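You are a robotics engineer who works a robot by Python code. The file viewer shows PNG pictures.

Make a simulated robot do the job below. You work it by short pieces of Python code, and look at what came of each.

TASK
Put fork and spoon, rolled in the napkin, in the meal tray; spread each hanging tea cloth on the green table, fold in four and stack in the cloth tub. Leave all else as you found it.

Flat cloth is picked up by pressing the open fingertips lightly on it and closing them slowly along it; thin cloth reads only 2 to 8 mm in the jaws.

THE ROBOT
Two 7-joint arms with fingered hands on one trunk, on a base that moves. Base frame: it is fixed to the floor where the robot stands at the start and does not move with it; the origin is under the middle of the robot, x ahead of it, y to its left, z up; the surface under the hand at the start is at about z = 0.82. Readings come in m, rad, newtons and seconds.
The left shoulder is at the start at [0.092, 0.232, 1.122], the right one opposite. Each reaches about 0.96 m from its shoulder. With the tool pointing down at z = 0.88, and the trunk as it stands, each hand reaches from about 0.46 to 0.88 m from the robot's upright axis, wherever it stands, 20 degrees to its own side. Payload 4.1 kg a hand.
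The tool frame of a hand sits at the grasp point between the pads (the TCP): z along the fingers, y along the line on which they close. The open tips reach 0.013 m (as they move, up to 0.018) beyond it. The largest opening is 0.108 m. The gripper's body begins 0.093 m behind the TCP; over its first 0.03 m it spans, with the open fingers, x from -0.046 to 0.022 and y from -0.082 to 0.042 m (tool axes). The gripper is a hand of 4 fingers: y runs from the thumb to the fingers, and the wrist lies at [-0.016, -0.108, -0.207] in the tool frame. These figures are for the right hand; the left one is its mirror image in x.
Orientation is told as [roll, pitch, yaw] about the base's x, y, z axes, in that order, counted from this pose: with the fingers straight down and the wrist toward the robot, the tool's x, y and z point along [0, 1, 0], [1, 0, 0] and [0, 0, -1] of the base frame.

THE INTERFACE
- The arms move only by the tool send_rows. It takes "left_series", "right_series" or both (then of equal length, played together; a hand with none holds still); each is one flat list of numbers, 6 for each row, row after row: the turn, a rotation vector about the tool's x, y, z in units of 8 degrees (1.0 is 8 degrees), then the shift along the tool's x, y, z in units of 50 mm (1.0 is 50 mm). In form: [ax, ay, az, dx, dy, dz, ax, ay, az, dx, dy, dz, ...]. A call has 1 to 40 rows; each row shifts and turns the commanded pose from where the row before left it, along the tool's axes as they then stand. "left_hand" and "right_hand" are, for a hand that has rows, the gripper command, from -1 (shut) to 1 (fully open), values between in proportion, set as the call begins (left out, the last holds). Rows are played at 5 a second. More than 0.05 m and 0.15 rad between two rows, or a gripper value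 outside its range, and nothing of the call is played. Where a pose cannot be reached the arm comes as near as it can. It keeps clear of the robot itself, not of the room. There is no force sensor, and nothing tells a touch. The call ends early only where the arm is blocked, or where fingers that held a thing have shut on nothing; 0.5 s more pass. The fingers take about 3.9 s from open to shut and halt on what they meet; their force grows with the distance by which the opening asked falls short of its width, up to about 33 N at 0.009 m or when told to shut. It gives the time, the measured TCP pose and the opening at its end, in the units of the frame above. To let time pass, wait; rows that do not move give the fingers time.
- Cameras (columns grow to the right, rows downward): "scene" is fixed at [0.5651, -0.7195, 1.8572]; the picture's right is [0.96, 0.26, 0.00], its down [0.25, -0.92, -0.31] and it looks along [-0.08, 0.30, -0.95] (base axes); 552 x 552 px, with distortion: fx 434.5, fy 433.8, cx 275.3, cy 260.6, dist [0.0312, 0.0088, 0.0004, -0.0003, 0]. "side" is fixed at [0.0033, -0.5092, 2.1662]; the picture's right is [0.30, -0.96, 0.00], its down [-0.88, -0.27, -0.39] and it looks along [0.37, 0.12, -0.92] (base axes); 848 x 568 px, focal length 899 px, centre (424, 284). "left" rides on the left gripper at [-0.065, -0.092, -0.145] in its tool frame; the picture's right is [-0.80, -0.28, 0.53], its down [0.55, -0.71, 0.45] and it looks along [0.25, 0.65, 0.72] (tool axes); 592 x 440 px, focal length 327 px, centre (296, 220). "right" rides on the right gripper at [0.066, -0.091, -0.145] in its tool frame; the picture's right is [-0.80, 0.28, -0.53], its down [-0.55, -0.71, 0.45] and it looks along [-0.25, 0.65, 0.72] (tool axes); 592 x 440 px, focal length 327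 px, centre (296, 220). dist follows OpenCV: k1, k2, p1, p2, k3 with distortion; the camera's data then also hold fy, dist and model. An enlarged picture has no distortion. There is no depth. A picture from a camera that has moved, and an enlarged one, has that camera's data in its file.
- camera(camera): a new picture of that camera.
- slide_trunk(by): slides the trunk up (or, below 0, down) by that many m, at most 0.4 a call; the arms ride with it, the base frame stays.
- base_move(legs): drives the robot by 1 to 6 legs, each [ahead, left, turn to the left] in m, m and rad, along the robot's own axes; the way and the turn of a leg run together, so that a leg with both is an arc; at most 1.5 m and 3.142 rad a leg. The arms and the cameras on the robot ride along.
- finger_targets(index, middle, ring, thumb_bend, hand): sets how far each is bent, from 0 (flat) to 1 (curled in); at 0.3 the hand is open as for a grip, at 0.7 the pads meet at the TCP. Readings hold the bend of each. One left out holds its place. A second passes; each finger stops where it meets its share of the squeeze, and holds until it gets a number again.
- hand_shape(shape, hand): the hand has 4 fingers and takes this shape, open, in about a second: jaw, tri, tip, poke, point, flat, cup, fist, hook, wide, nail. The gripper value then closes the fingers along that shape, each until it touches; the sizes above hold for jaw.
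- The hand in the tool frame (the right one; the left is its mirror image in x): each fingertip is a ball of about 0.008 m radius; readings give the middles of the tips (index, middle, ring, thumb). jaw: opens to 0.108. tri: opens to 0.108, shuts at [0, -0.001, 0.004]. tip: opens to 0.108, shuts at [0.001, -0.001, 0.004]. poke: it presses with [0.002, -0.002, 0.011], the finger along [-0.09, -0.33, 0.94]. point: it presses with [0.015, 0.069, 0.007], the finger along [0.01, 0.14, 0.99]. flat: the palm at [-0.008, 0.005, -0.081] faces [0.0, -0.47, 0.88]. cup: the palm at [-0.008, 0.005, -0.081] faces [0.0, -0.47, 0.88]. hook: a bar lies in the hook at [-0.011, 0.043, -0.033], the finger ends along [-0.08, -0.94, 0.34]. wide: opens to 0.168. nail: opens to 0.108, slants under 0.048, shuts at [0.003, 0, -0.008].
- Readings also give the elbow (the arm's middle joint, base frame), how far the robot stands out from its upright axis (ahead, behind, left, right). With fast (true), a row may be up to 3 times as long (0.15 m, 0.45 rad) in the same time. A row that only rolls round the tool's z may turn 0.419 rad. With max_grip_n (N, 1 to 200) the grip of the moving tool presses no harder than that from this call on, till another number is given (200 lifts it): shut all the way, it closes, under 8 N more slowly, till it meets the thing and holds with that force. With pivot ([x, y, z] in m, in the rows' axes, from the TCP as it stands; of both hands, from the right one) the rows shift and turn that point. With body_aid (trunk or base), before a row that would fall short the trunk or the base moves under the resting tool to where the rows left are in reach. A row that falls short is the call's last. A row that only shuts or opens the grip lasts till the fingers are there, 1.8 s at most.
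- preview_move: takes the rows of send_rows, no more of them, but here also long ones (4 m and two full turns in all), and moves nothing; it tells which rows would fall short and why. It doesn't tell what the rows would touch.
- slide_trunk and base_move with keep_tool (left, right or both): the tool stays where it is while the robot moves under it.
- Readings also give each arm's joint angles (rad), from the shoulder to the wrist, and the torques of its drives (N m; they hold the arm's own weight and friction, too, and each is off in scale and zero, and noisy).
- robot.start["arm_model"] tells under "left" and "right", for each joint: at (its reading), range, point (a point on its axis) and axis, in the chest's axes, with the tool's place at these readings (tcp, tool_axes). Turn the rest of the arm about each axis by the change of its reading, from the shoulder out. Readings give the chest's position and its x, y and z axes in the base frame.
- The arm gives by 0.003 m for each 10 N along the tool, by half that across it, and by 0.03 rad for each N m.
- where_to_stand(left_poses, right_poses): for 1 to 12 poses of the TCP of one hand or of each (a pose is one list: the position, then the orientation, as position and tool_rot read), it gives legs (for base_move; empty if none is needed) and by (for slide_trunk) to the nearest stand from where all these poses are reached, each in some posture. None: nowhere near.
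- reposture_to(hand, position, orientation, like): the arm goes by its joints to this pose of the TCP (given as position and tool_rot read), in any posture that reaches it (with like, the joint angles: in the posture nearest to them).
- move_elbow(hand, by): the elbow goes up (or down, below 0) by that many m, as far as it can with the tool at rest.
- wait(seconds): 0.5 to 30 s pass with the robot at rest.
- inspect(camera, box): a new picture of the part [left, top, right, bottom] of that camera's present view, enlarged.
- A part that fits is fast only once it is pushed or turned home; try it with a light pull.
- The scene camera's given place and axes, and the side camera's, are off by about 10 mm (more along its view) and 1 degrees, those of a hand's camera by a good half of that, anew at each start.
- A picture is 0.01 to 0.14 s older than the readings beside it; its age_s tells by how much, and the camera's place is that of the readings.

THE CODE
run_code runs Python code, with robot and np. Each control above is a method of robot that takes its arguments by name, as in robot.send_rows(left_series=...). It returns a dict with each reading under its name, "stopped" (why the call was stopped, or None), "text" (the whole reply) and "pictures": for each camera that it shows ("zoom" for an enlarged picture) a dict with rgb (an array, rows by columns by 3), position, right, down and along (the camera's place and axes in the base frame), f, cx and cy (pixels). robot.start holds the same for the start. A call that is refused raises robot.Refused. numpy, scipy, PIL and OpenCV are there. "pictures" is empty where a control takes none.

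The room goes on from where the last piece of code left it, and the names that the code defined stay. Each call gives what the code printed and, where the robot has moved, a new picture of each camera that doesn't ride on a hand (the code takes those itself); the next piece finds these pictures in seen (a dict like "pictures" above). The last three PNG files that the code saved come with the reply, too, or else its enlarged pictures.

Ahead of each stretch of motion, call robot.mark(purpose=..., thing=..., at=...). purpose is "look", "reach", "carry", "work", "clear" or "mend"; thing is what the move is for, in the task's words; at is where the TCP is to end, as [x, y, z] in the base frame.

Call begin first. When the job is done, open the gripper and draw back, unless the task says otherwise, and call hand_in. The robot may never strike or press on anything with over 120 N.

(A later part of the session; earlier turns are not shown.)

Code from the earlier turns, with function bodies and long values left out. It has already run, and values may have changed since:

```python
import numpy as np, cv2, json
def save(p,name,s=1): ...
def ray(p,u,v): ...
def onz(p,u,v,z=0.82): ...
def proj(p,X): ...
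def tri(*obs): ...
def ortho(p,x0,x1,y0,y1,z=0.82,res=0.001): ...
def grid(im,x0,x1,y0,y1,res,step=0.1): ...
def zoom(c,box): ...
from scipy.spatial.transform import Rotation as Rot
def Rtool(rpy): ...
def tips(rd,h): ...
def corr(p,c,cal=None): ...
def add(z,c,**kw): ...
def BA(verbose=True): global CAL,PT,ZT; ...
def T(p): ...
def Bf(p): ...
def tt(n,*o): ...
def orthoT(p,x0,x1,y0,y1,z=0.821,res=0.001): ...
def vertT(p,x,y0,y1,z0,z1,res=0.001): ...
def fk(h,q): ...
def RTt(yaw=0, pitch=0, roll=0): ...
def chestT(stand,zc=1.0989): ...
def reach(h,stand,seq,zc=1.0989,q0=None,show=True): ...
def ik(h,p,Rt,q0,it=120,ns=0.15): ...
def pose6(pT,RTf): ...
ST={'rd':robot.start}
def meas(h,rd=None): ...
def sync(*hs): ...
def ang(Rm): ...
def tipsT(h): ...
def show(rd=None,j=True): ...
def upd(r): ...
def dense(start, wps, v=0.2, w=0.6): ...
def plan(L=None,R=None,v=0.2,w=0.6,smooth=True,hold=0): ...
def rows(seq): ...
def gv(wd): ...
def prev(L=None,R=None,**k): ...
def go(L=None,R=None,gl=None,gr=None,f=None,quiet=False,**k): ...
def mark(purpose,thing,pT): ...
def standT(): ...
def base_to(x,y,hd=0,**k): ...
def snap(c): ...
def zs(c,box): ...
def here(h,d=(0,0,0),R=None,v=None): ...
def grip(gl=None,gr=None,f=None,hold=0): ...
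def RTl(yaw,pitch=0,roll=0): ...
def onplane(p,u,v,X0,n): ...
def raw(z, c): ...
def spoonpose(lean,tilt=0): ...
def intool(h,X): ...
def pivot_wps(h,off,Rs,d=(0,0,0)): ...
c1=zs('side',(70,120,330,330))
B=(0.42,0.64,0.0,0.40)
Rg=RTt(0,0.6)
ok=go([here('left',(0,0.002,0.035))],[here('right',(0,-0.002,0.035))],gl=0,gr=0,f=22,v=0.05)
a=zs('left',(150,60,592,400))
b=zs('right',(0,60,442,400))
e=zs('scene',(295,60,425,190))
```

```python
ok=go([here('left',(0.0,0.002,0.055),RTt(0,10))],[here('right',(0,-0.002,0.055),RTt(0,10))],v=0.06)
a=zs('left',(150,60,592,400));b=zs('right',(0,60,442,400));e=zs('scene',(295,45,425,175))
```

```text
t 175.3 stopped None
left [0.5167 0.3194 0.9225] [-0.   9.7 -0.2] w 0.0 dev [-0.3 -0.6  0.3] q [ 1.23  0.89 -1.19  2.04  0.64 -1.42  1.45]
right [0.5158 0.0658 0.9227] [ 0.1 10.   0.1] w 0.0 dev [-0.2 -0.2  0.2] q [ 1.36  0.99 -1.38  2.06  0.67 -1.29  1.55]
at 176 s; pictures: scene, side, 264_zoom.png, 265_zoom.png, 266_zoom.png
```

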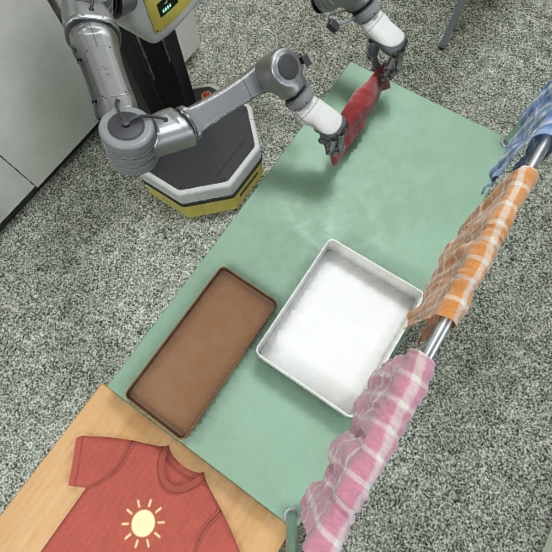

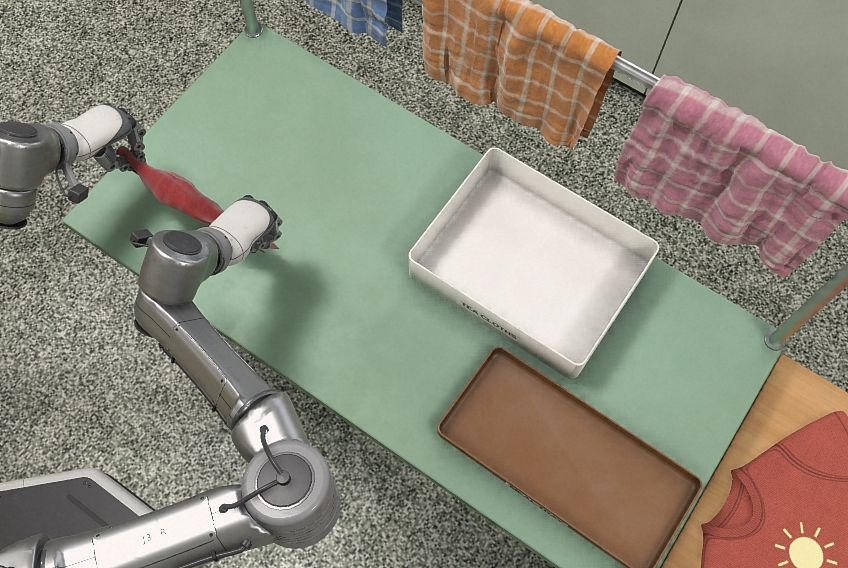

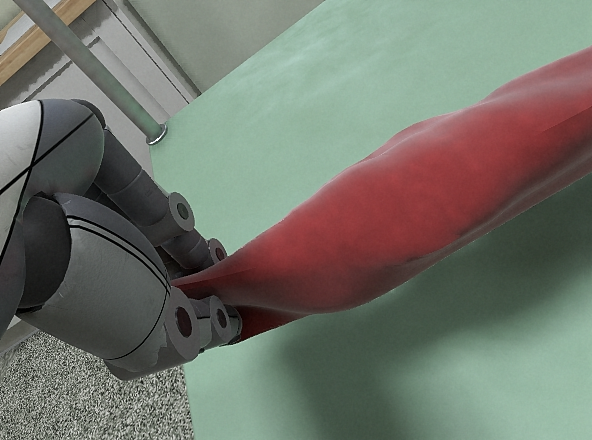

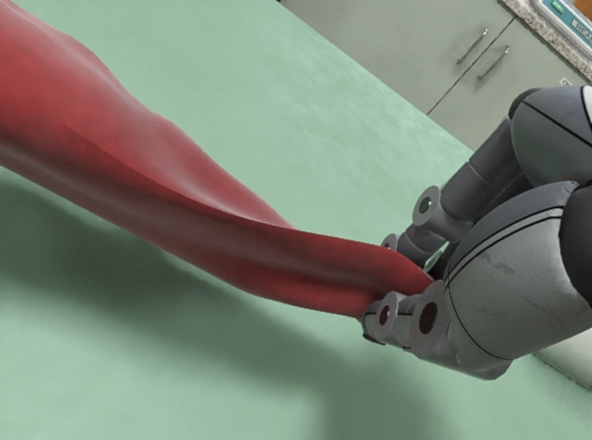

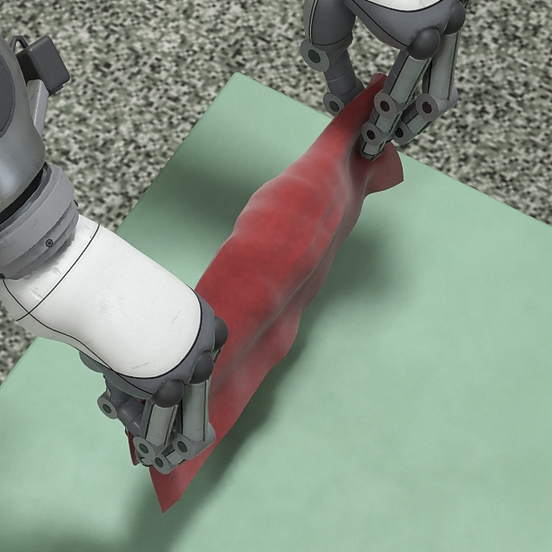

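```python
r=base_to(-0.16,-0.38,0);assert not r['stopped']
Lw=[((0.495,-0.376,0.90),RTt(0,-18))];Rw=[((0.495,-0.630,0.90),RTt(0,-18))]
prev(Lw,Rw)
ok=go(Lw,Rw,v=0.09,w=0.4)
a=zs('left',(150,60,592,400));b=zs('right',(0,60,442,400));e=zs('scene',(110,250,310,450))
```

```text
stand [-0.1598 -0.3751  0.2945] None
5 rows: every row is in reach
left fingertips at the last pose, as now bent (base frame): [[0.35, -0.521, 0.895], [0.356, -0.507, 0.896], [0.377, -0.492, 0.969], [0.339, -0.509, 0.9]]
right fingertips at the last pose, as now bent (base frame): [[0.277, -0.747, 0.894], [0.268, -0.767, 0.897], [0.28, -0.785, 0.969], [0.259, -0.75, 0.9]]
t 215.1 stopped None
left [ 0.4943 -0.3782  0.8998] [  0.1 -18.2   0.2] w 0.0 dev [-0.7 -2.2 -0.2] q [ 1.4   0.58 -1.15  1.74  1.18 -1.61  1.39]
right [ 0.4947 -0.6312  0.8998] [  0.  -18.    0.5] w 0.0 dev [-0.3 -1.2 -0.2] q [ 1.4   1.18 -1.35  1.93  1.35 -1.27  1.1 ]
at 216 s; pictures: scene, side, 271_zoom.png, 272_zoom.png, 273_zoom.png
```

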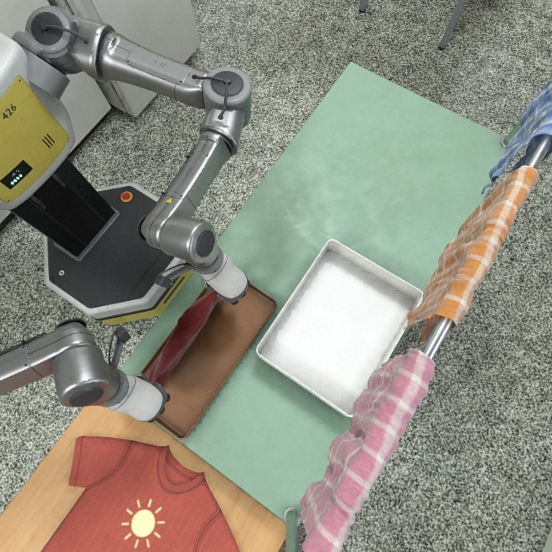

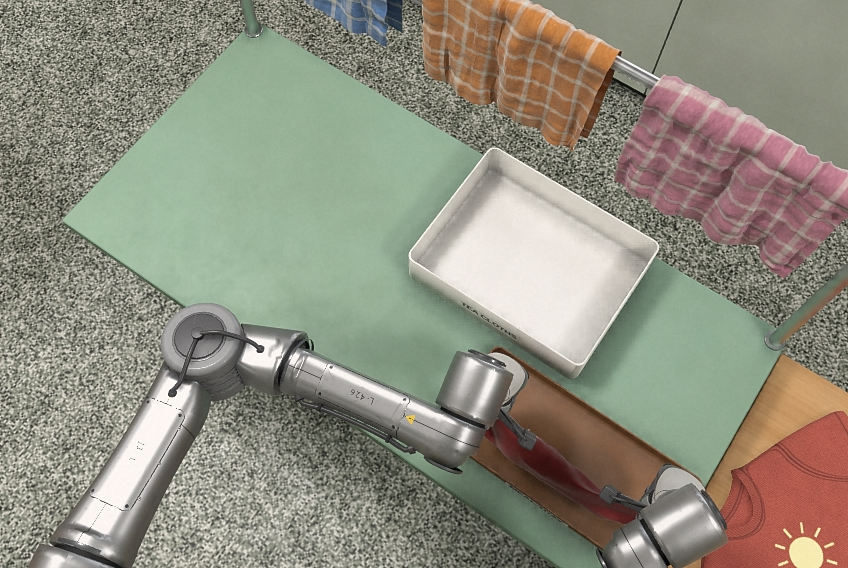

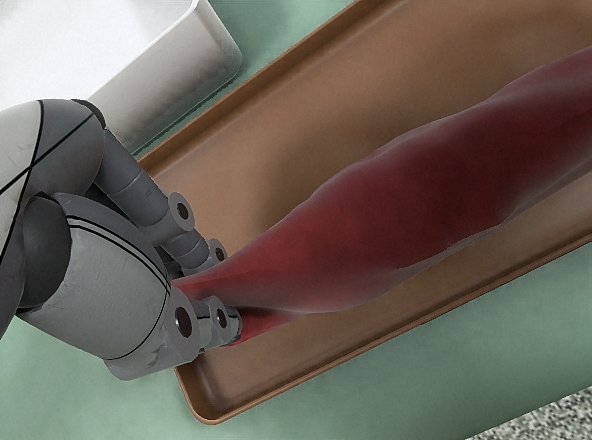

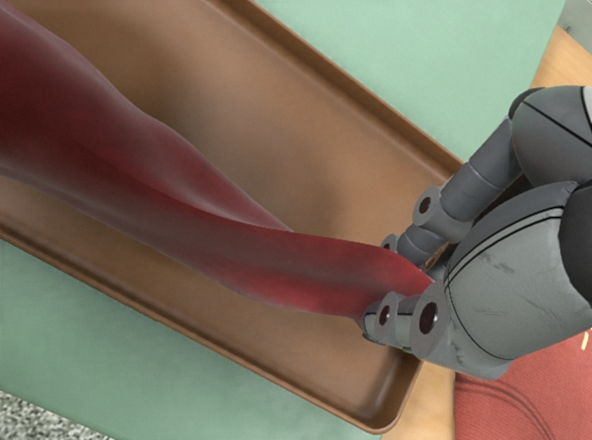

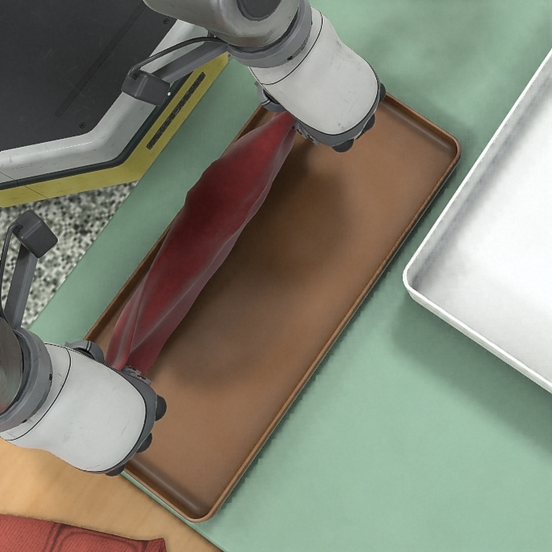

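```python
path=[(0.496,0.878,-18),(0.512,0.864,-12),(0.532,0.852,2),(0.545,0.843,18)]
Lw=[((x,-0.376,z),RTt(0,p_)) for x,z,p_ in path];Rw=[((x,-0.629,z),RTt(0,p_)) for x,z,p_ in path]
ok=go(Lw,Rw,v=0.05,w=0.4)
a=zs('left',(150,60,592,400));b=zs('right',(0,60,442,400));e=zs('scene',(110,250,310,450))
```

```text
t 218.4 stopped None
left [ 0.5437 -0.3773  0.8444] [ 0.2 18.1  0.1] w 0.0 dev [-1.3 -1.3  1.4] q [ 1.22  0.58 -1.4   1.85  0.3  -1.44  1.66]
right [ 0.5439 -0.6296  0.8438] [-0.2 18.   0. ] w 0.0 dev [-1.1 -0.6  0.8] q [ 1.02  1.16 -1.34  2.03  0.27 -1.04  1.57]
at 218 s; pictures: scene, side, 276_zoom.png, 277_zoom.png, 278_zoom.png
```

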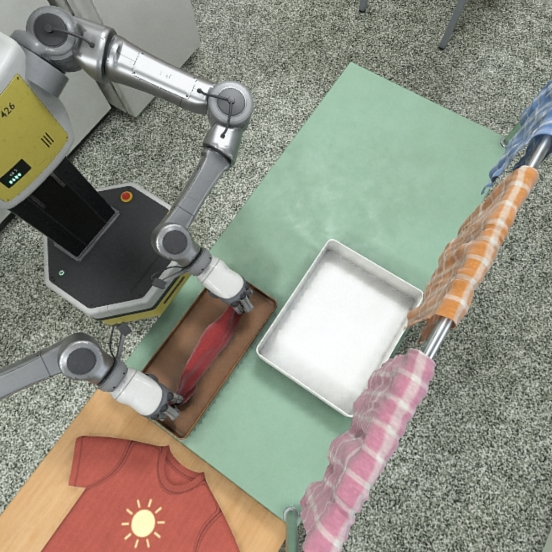

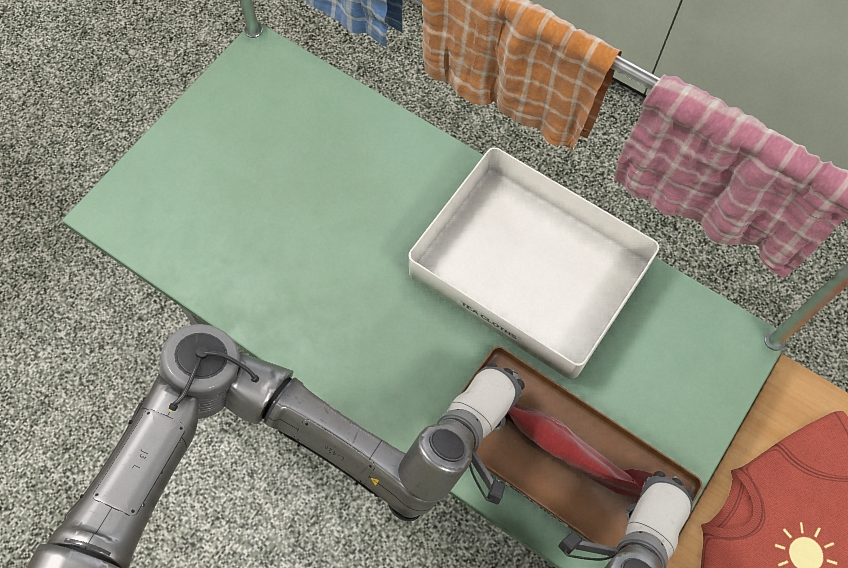

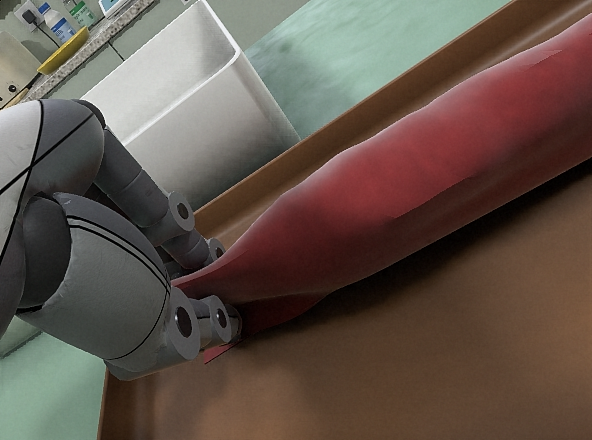

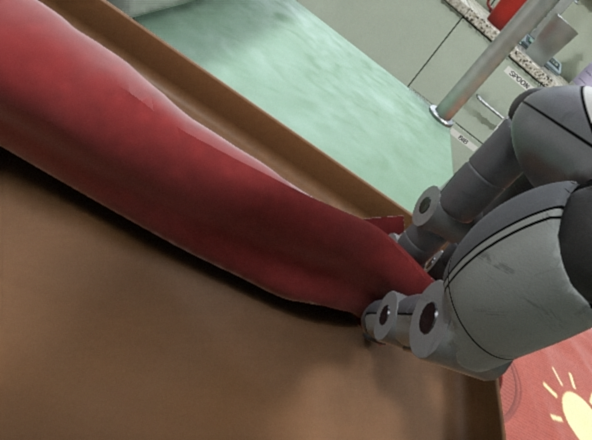

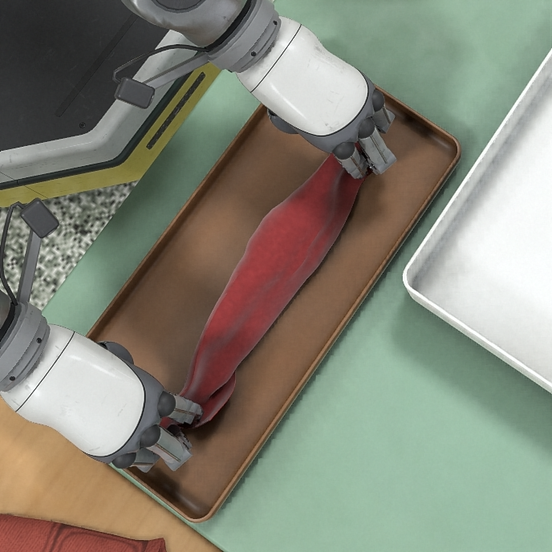

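```python
mark('clear','napkin roll',(0.50,-0.60,0.97))
go([here('left',(0,0,0.002))],[here('right',(0,0,0.002))],gl=0.04,gr=0.04,v=0.0015,quiet=True)
ok=go([here('left',(-0.015,0.005,0.06)),((0.50,-0.28,0.99),RTt(-20,35))],[here('right',(-0.015,-0.005,0.06)),((0.50,-0.63,0.99),RTt(20,35))],v=0.12)
e=zs('scene',(110,250,310,450));c1=zs('side',(430,330,730,560));b=zs('right',(0,0,592,440))
```

```text
t 224.0 stopped None
left [ 0.4991 -0.2794  0.9899] [-19.9  35.1   0. ] w 0.0394 dev [-0.9  0.6 -0.1] q [ 1.14  1.08 -1.25  2.26  0.12 -1.06  1.51]
right [ 0.5001 -0.6289  0.99  ] [20.1 35.   0. ] w 0.0398 dev [0.1 1.1 0. ] q [ 0.96  1.48 -1.17  2.22  0.07 -0.6   1.56]
at 224 s; pictures: scene, side, 282_zoom.png, 283_zoom.png, 284_zoom.png
```

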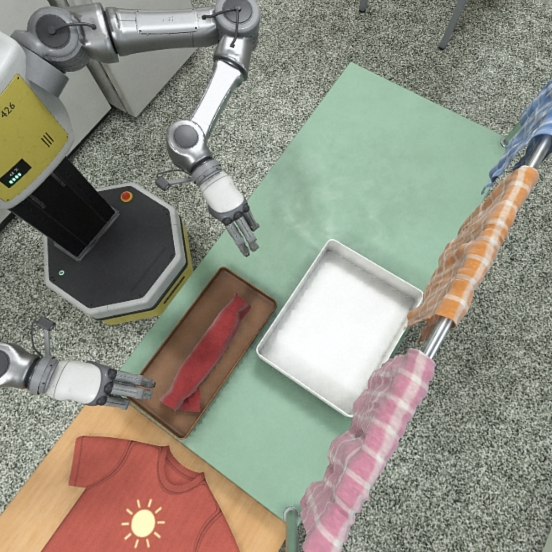

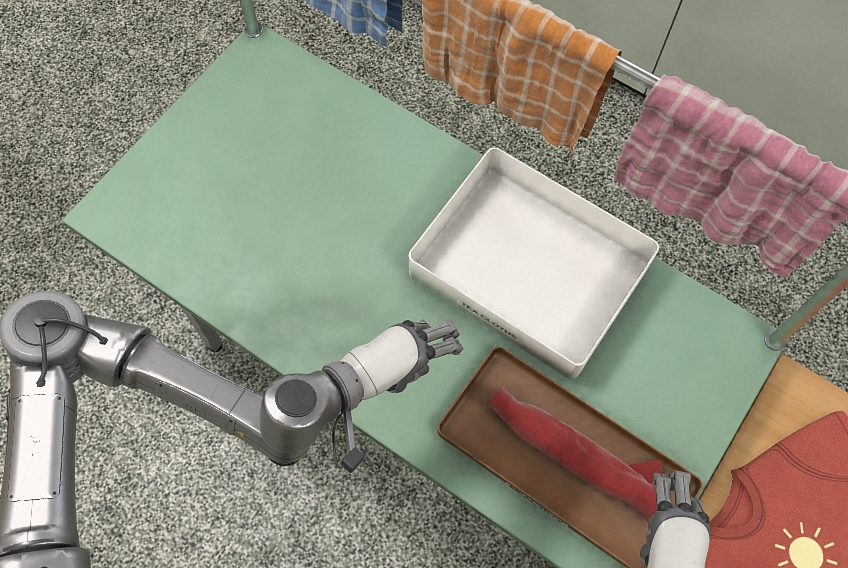

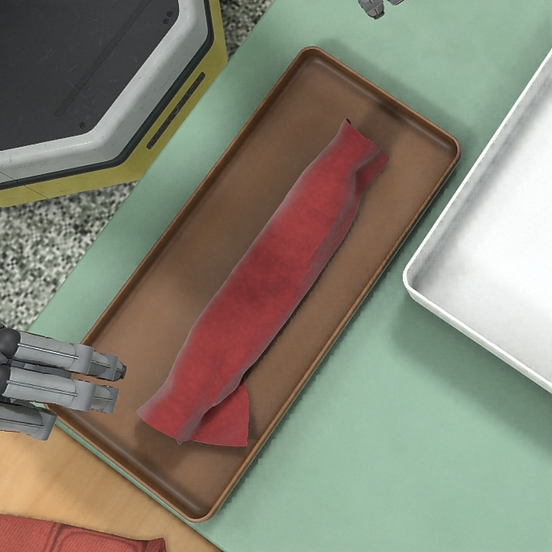

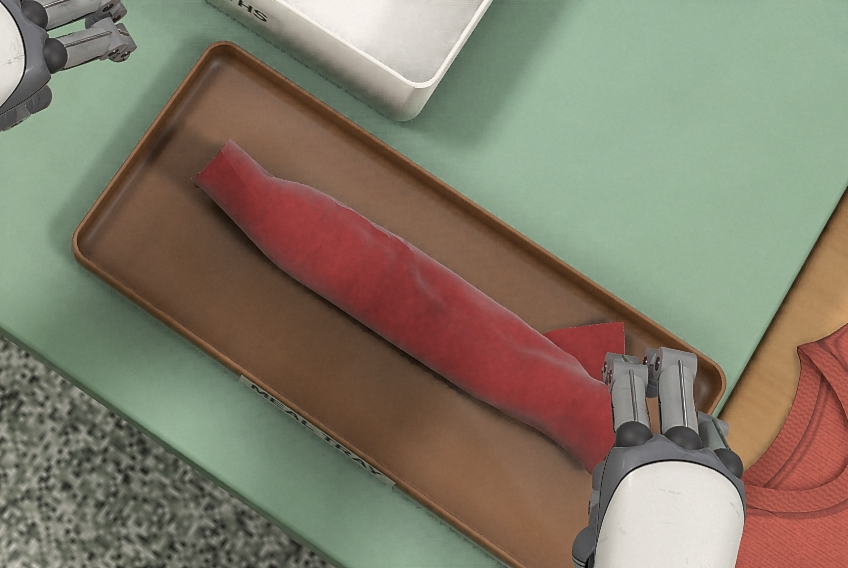

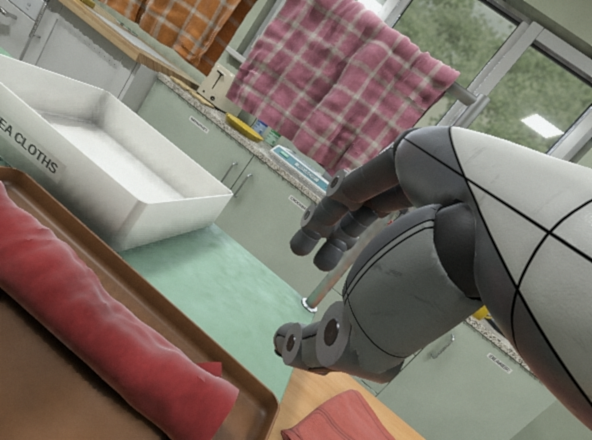

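```python
aL=snap('left');bR=snap('right')
V=(0.8,1.45,-0.8,0.5)
save(np.vstack([grid(vertT(p,0.865,-0.8,0.5,0.9,1.4,0.001),0.9,1.4,-0.8,0.5,0.001) for p in (aL,bR)]),'o1.png')
def Rpick(h,toe=35,diag=15):
    # horizontal hand, thumb outside the cloth's side edge; diag>0: thumb/wrist lower
    sg=1 if h=='right' else -1
    t=np.radians(toe);d=np.radians(diag)
    inw=np.array([0,sg*np.cos(d),np.sin(d)]);fw=np.array([1.,0,0])
    z=fw*np.cos(t)+inw*np.sin(t);y=inw*np.cos(t)-fw*np.sin(t)
    return np.stack([np.cross(y,z),y,z],1)
def slerpR(Ra,Rb,s): return Ra@Rot.from_rotvec(Rot.from_matrix(Ra.T@Rb).as_rotvec()*s).as_matrix()
def chain(h,st,zc,wps,q0,n=4):
    c,Rc_=chestT(st,zc);q=np.array(q0);o=[];prevw=None
    for p,Rt in wps:
        p=np.array(p,float);em=0
        for s in (np.linspace(0,1,n+1)[1:] if prevw else [1]):
            pp=p if not prevw else prevw[0]*(1-s)+p*s;RR=Rt if not prevw else slerpR(prevw[1],Rt,s)
            q,e_=ik(h,Rc_.T@(pp-c),Rc_.T@RR,q);em=max(em,e_)
        prevw=(p,Rt);pts=fk(h,q)[2]@Rc_.T+c
        print('  ',h,p,'err %.3f'%em,q.round(2),'elb',pts[3].round(2),'wr',pts[5].round(2))
    return q
qr=ST['rd']['right_joint angles']
for st,zc in [((0.04,0.2,0),1.1),((0.0,0.2,0),1.15)]:
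    print(st,zc)
    chain('right',st,zc,[((0.7,0.0,1.0),RTt(20,35)),((0.80,0.04,1.055),Rpick('right')),((0.865,0.075,1.055),Rpick('right')),((0.70,0.075,1.15),RTt(55,55)),((0.5,0.075,1.34),RTt(55,55)),((0.85,0.075,1.31),RTt(50,50)),((0.6,0.075,1.05),RTt(50,50)),((0.39,0.075,0.83),RTt(50,50)),((0.37,0.075,0.815),RTt(15,45))],qr)
print(ang(Rpick('right')),ang(Rpick('left')))
```

```text
(0.04, 0.2, 0) 1.1
   right [0.7 0.  1. ] err 0.000 [ 0.96  1.31 -1.08  2.23  0.19 -0.78  1.42] elb [ 0.32 -0.37  1.09] wr [ 0.51 -0.09  1.11]
   right [0.8   0.04  1.055] err 0.000 [ 0.72  0.65 -0.36  1.27 -0.61  0.92  0.18] elb [ 0.38 -0.23  0.9 ] wr [ 0.69 -0.16  1.02]
   right [0.865 0.075 1.055] err 0.000 [ 0.92  0.61 -0.58  1.   -0.39  0.93 -0.01] elb [ 0.44 -0.19  0.95] wr [ 0.76 -0.13  1.02]
   right [0.7   0.075 1.15 ] err 0.000 [ 1.06  1.28 -0.97  1.94  0.15  0.07  1.42] elb [ 0.34 -0.35  1.11] wr [ 0.58 -0.12  1.18]
   right [0.5   0.075 1.34 ] err 0.000 [ 1.85  1.79 -1.27  2.44  1.   -0.12  1.19] elb [ 0.18 -0.38  1.26] wr [ 0.38 -0.12  1.37]
   right [0.85  0.075 1.31 ] err 0.000 [ 1.47  0.91 -0.64  1.36  1.7  -0.69 -0.14] elb [ 0.45 -0.23  1.17] wr [ 0.72 -0.11  1.36]
   right [0.6   0.075 1.05 ] err 0.000 [ 0.52  1.14 -0.51  2.41  0.57 -0.42  0.75] elb [ 0.27 -0.36  0.98] wr [ 0.47 -0.11  1.1 ]
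   right [0.39  0.075 0.83 ] err 0.000 [-0.39  0.92 -0.55  2.39 -0.78  0.06  1.25] elb [ 0.   -0.33  0.87] wr [ 0.26 -0.11  0.88]
   right [0.37  0.075 0.815] err 0.006 [-0.53  0.62 -0.85  2.47 -1.23 -0.63  1.24] elb [-0.07 -0.23  0.82] wr [0.16 0.   0.88]
(0.0, 0.2, 0) 1.15
   right [0.7 0.  1. ] err 0.000 [ 0.89  1.19 -1.08  2.06  0.1  -0.7   1.39] elb [ 0.3  -0.35  1.1 ] wr [ 0.51 -0.09  1.11]
   right [0.8   0.04  1.055] err 0.000 [ 0.78  0.57 -0.4   1.01 -0.55  1.04  0.02] elb [ 0.37 -0.2   0.95] wr [ 0.69 -0.16  1.02]
   right [0.865 0.075 1.055] err 0.000 [ 1.03  0.52 -0.73  0.65 -0.21  1.11 -0.19] elb [ 0.42 -0.15  1.01] wr [ 0.76 -0.13  1.02]
   right [0.7   0.075 1.15 ] err 0.000 [ 1.01  1.17 -0.98  1.82  0.18  0.13  1.29] elb [ 0.32 -0.33  1.12] wr [ 0.58 -0.12  1.18]
   right [0.5   0.075 1.34 ] err 0.000 [ 1.37  1.69 -0.97  2.37  0.56 -0.08  1.44] elb [ 0.18 -0.39  1.28] wr [ 0.38 -0.12  1.37]
   right [0.85  0.075 1.31 ] err 0.000 [ 1.8   0.98 -1.75  1.11  0.48  0.46  1.52] elb [ 0.4  -0.22  1.31] wr [ 0.72 -0.11  1.36]
   right [0.6   0.075 1.05 ] err 0.000 [ 0.61  1.17 -0.78  2.19  0.12 -0.18  1.12] elb [ 0.25 -0.36  1.04] wr [ 0.47 -0.11  1.1 ]
   right [0.39  0.075 0.83 ] err 0.000 [-0.3   0.83 -0.6   2.23 -0.59  0.12  1.04] elb [-0.01 -0.31  0.89] wr [ 0.26 -0.11  0.88]
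   right [0.37  0.075 0.815] err 0.000 [-0.51  0.5  -0.72  2.32 -1.14 -0.48  1.2 ] elb [-0.11 -0.19  0.84] wr [0.16 0.   0.88]
[  0. 125. -75.] [ -0. 125.  75.]
at 224 s; pictures: o1.png
```

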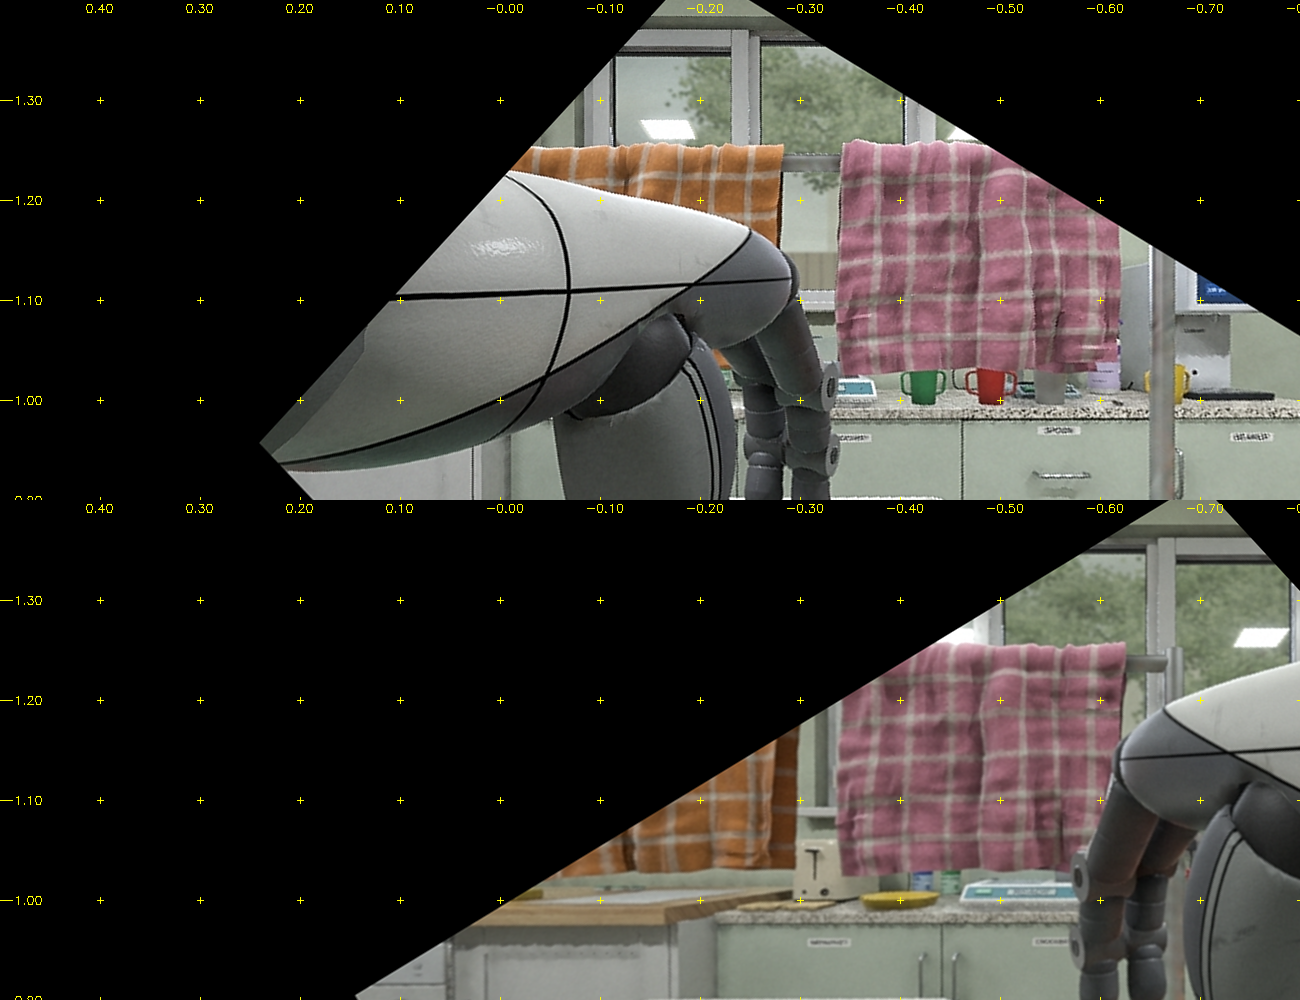

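```python
mark('reach','blue tea cloth',(0.865,0.075,1.055))
r=base_to(0.02,0.205,0);assert not r['stopped']
r=upd(robot.slide_trunk(by=0.08));sync();show();print(r['chest position'])
Lw=[((0.775,0.36,1.06),Rpick('left'))];Rw=[((0.775,0.055,1.06),Rpick('right'))]
prev(Lw,Rw)
```

```text
stand [0.0243 0.2008 0.0081] None
t 229.1 stopped None
left [0.6828 0.2981 1.0693] [-20.3  35.1   0. ] w 0.0394 dev [0. 0. 0.] q [ 1.15  1.08 -1.26  2.26  0.12 -1.05  1.52]
right [ 0.6806 -0.0525  1.069 ] [19.8 35.   0.1] w 0.0398 dev [0. 0. 0.] q [ 0.96  1.48 -1.17  2.22  0.07 -0.6   1.56]
[0.0925, 0.1834, 1.1772]
15 rows: every row is in reach
left fingertips at the last pose, as now bent (base frame): [[0.829, 0.076, 1.058], [0.83, 0.081, 1.075], [0.821, 0.155, 1.076], [0.873, 0.111, 1.057]]
right fingertips at the last pose, as now bent (base frame): [[0.749, -0.164, 1.058], [0.748, -0.168, 1.076], [0.696, -0.222, 1.076], [0.764, -0.219, 1.057]]
at 229 s; pictures: scene, side
```

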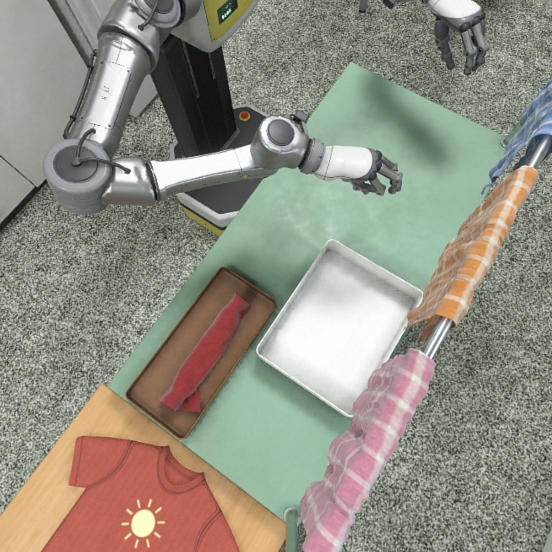

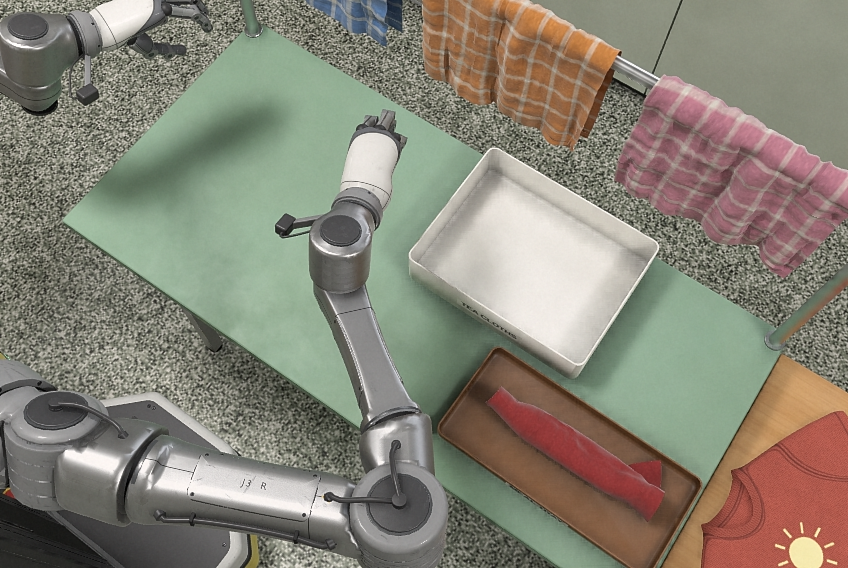

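```python
a0=snap('left');b0=snap('right')
ok=go(Lw,Rw,gl=0.034,gr=0.034)
print(T(ST['rd']['left_elbow']),T(ST['rd']['right_elbow']))
a1=snap('left');b1=snap('right')
save(np.hstack([a0['rgb'],b0['rgb']]),'o1.png',1.3);save(np.hstack([a1['rgb'],b1['rgb']]),'o2.png',1.3)
```

```text
t 233.1 stopped None
left [0.7756 0.3599 1.0598] [  0.3 125.   75. ] w 0.0336 dev [ 0.6 -0.1 -0.2] q [ 0.6   0.44 -0.08  1.23 -0.94  1.09  0.22]
right [0.7761 0.0554 1.0603] [ -0.1 124.9 -74.9] w 0.0312 dev [1.1 0.4 0.3] q [ 0.61  0.46 -0.17  1.24 -0.86  1.04  0.18]
[0.3495 0.5747 0.914 ] [ 0.3487 -0.177   0.919 ]
at 233 s; pictures: scene, side, o1.png, o2.png
```

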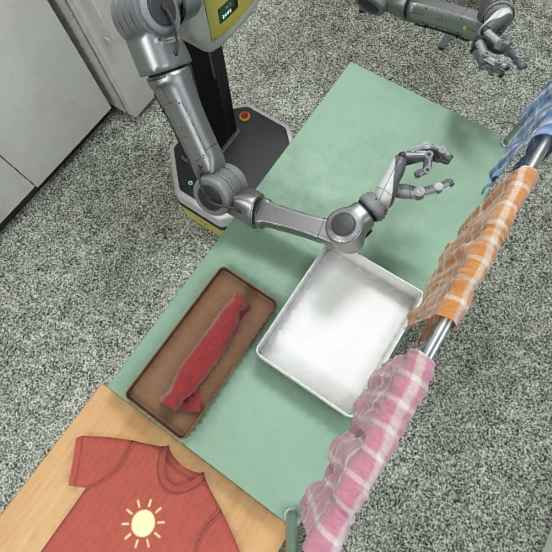

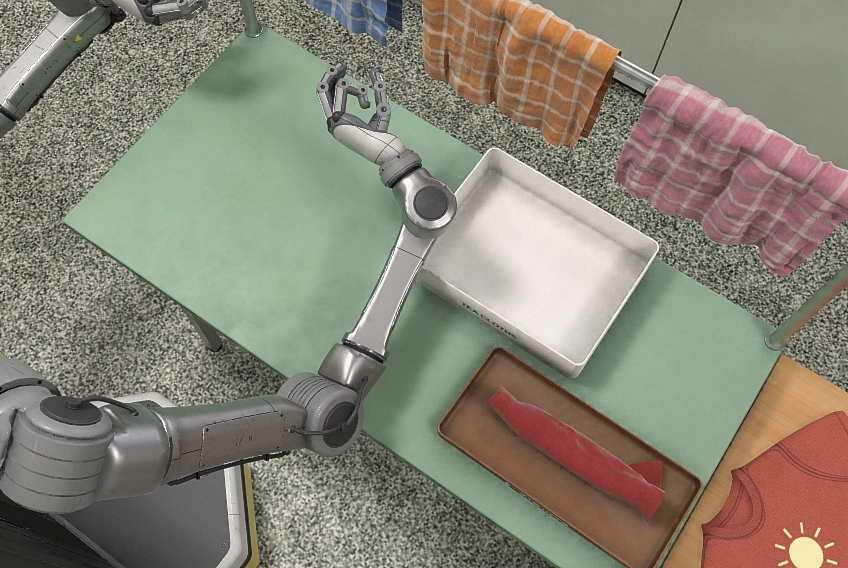

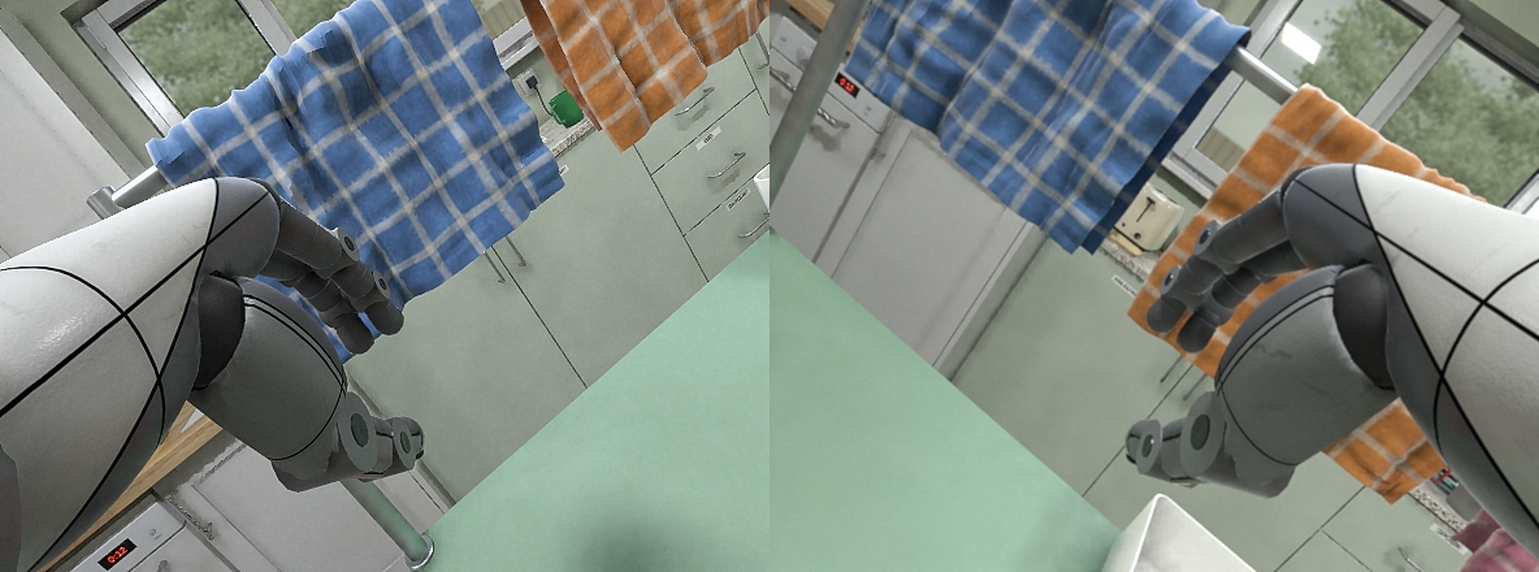

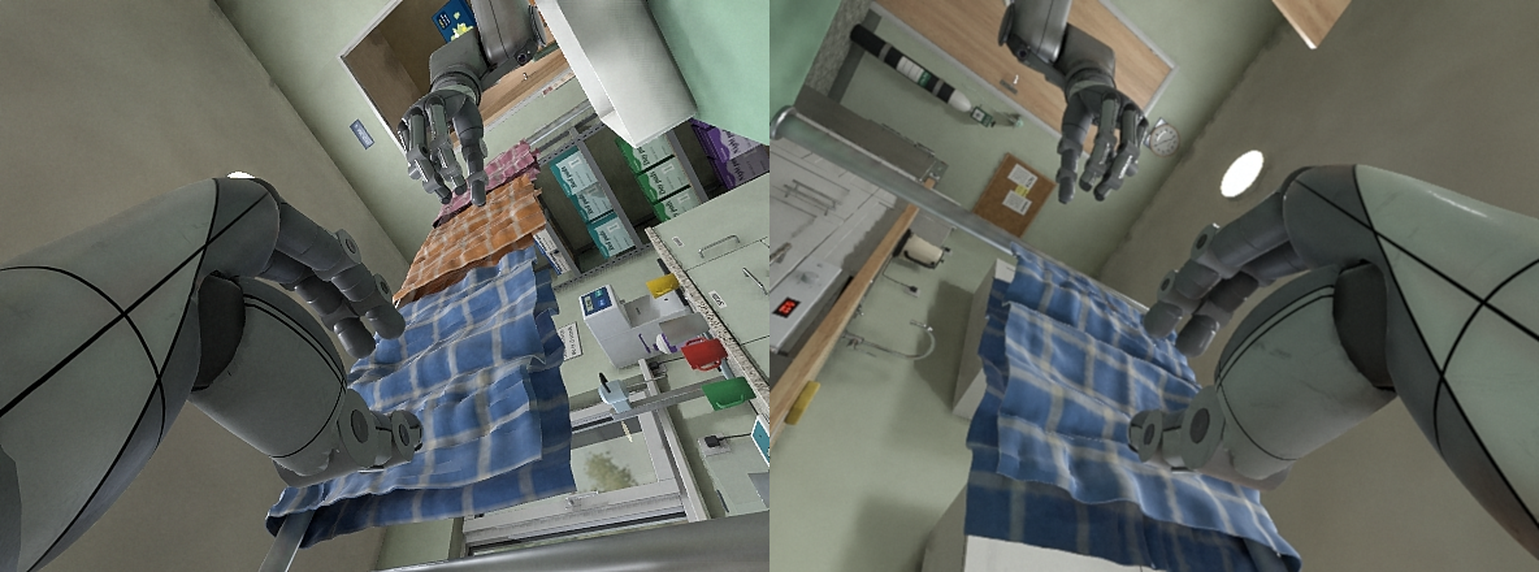

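```python
s=1.3
cL=tt('front L',(a1,540/s,458/s),(b0,76/s,68/s))
cR=tt('front R',(b1,227/s,472/s),(b0,302/s,254/s),(a0,564/s,186/s))
tt('back R',(b1,197/s,535/s),(b0,322/s,254/s))
def onY(p,u,v,y):
    o,d=ray(p,u,v);o=T(o);d=T(d);return o+d*(y-o[1])/d[1]
def onX(p,u,v,x):
    o,d=ray(p,u,v);o=T(o);d=T(d);return o+d*(x-o[0])/d[0]
print('back L',T(onz(a1,575/s,490/s,1.031)))
print('post',T(onz(a1,600/s,522/s,1.03)))
az=zs('left',(300,250,500,400));bz=zs('right',(110,290,310,440))
```

```text
front L [0.8591 0.3436 1.0319] [0.001, 0.001]
front R [0.8641 0.0677 1.0298] [0.0013, 0.0012, 0.0014]
back R [0.8948 0.0594 1.0335] [0.0006, 0.0006]
back L [0.8954 0.333  1.031 ]
post [0.9203 0.3337 1.03  ]
at 233 s; pictures: 298_zoom.png, 299_zoom.png
```

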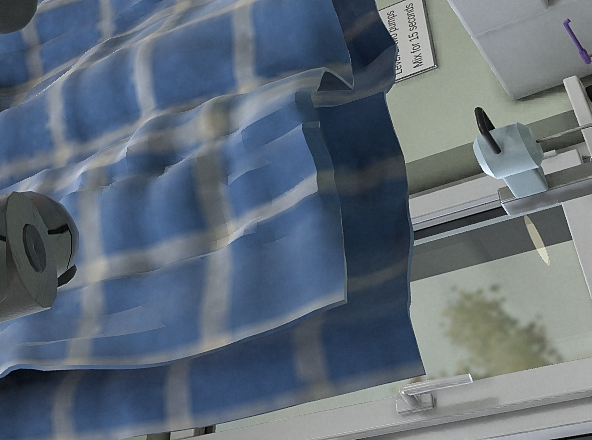

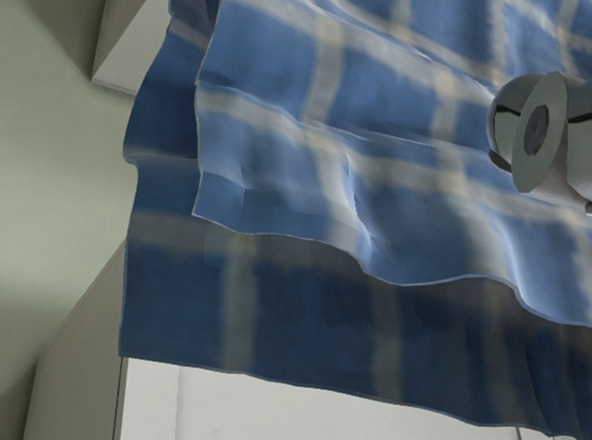

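```python
c1=zs('side',(300,50,420,150));e=zs('scene',(385,130,477,222));e2=zs('scene',(460,20,552,180))
```

```text
at 233 s; pictures: 300_zoom.png, 301_zoom.png, 302_zoom.png
```

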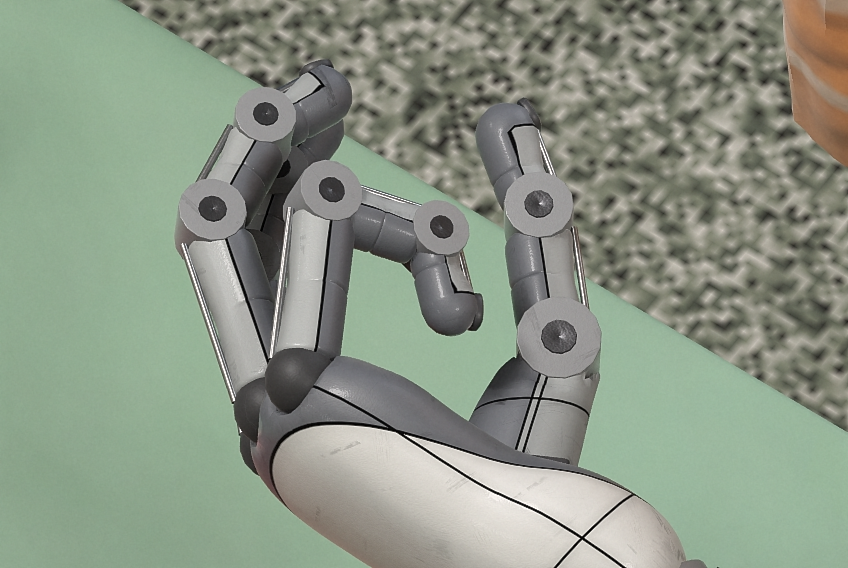

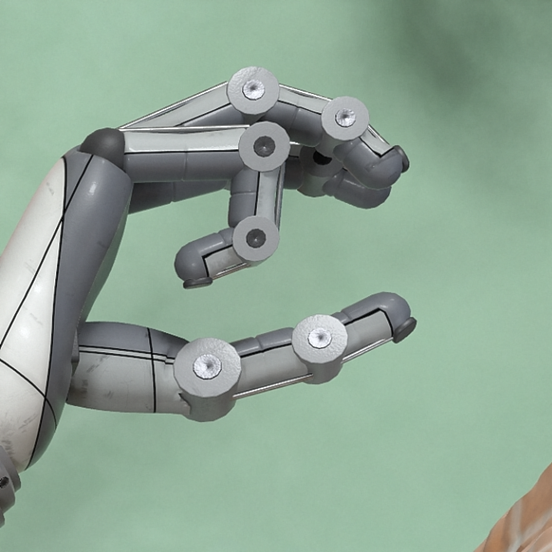

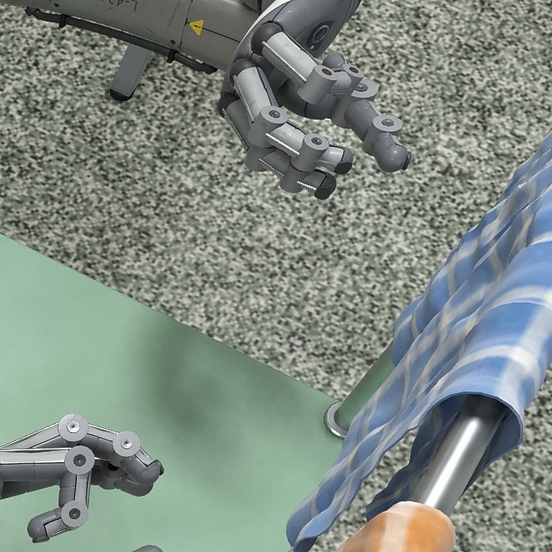

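```python
for nm,u,v in [('th dip',(538,203),(320,331)),('th pip',(559,336),(208,366)),('mid dip',(265,113),(344,117)),('mid pip',(212,208),(253,89))]:
    X=tt(nm,(c1,*u),(e,*v));print('    tool',intool('right',X))
print(ST['rd']['right_fingertips'])
print('post base',T(onz(e2,341,419,0.823)),T(onz(snap('side'),254,32,0.823)))
```

```text
th dip [0.7773 0.0164 1.0658] [0.001, 0.001]
    tool [-0.0155 -0.0304 -0.0198]
th pip [ 0.7525 -0.0083  1.0553] [0.0004, 0.0004]
    tool [-0.0118 -0.038  -0.0553]
mid dip [0.747  0.0795 1.087 ] [0.0001, 0.0001]
    tool [-0.0195  0.0414 -0.0066]
mid pip [0.7166 0.0734 1.0859] [0.0002, 0.0002]
    tool [-0.02    0.0538 -0.0351]
[[0.0097, 0.0239, 0.006], [-0.0087, 0.0248, 0.0047], [-0.0261, -0.0089, -0.0599], [-0.002, -0.0254, 0.0028]]
post base [0.872 0.388 0.823] [0.8729 0.3848 0.823 ]
at 233 s; pictures: none, as the robot has not moved
```

```python
def railwps(h,corner,dz=0.022,ins=0.022,deep=0.0025):
    sg=1 if h=='right' else -1
    Pf=np.array(corner)+[deep,sg*ins,dz]
    dirn=np.array([0.669,sg*0.743*0.966,0.743*0.259])
    return [(Pf-dirn*0.045,Rpick(h),0.08),(Pf,Rpick(h),0.04)]
Lw=railwps('left',cL);Rw=railwps('right',cR,deep=0.002)
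mark('reach','blue tea cloth',Rw[-1][0])
prev(Lw,Rw)
ok=go(Lw[:1],Rw[:1],quiet=True)
print(T(ST['rd']['left_elbow']),T(ST['rd']['right_elbow']))
ok=ok and go(Lw[1:],Rw[1:])
print(T(ST['rd']['left_elbow']),T(ST['rd']['right_elbow']))
az=zs('left',(220,180,500,400));bz=zs('right',(100,180,380,400));c1=zs('side',(320,0,440,100))
```

```text
10 rows: every row is in reach
left fingertips at the last pose, as now bent (base frame): [[0.901, 0.014, 1.051], [0.902, 0.018, 1.069], [0.891, 0.091, 1.07], [0.941, 0.046, 1.051]]
right fingertips at the last pose, as now bent (base frame): [[0.849, -0.162, 1.049], [0.846, -0.166, 1.067], [0.793, -0.218, 1.068], [0.86, -0.211, 1.05]]
[0.3928 0.549  0.946 ] [ 0.3955 -0.1467  0.954 ]
t 237.4 stopped None
left [0.8619 0.3222 1.0543] [  0.2 125.2  75. ] w 0.0336 dev [0.3 0.6 0.4] q [ 0.84  0.35 -0.13  0.8  -0.88  1.17  0.02]
right [0.8664 0.0891 1.0533] [ -0.4 125.2 -75. ] w 0.0312 dev [ 0.3 -0.6  1.5] q [ 0.87  0.37 -0.22  0.78 -0.79  1.14 -0.02]
[0.4193 0.5231 0.97  ] [ 0.4221 -0.1188  0.977 ]
at 238 s; pictures: scene, side, 307_zoom.png, 308_zoom.png, 309_zoom.png
```

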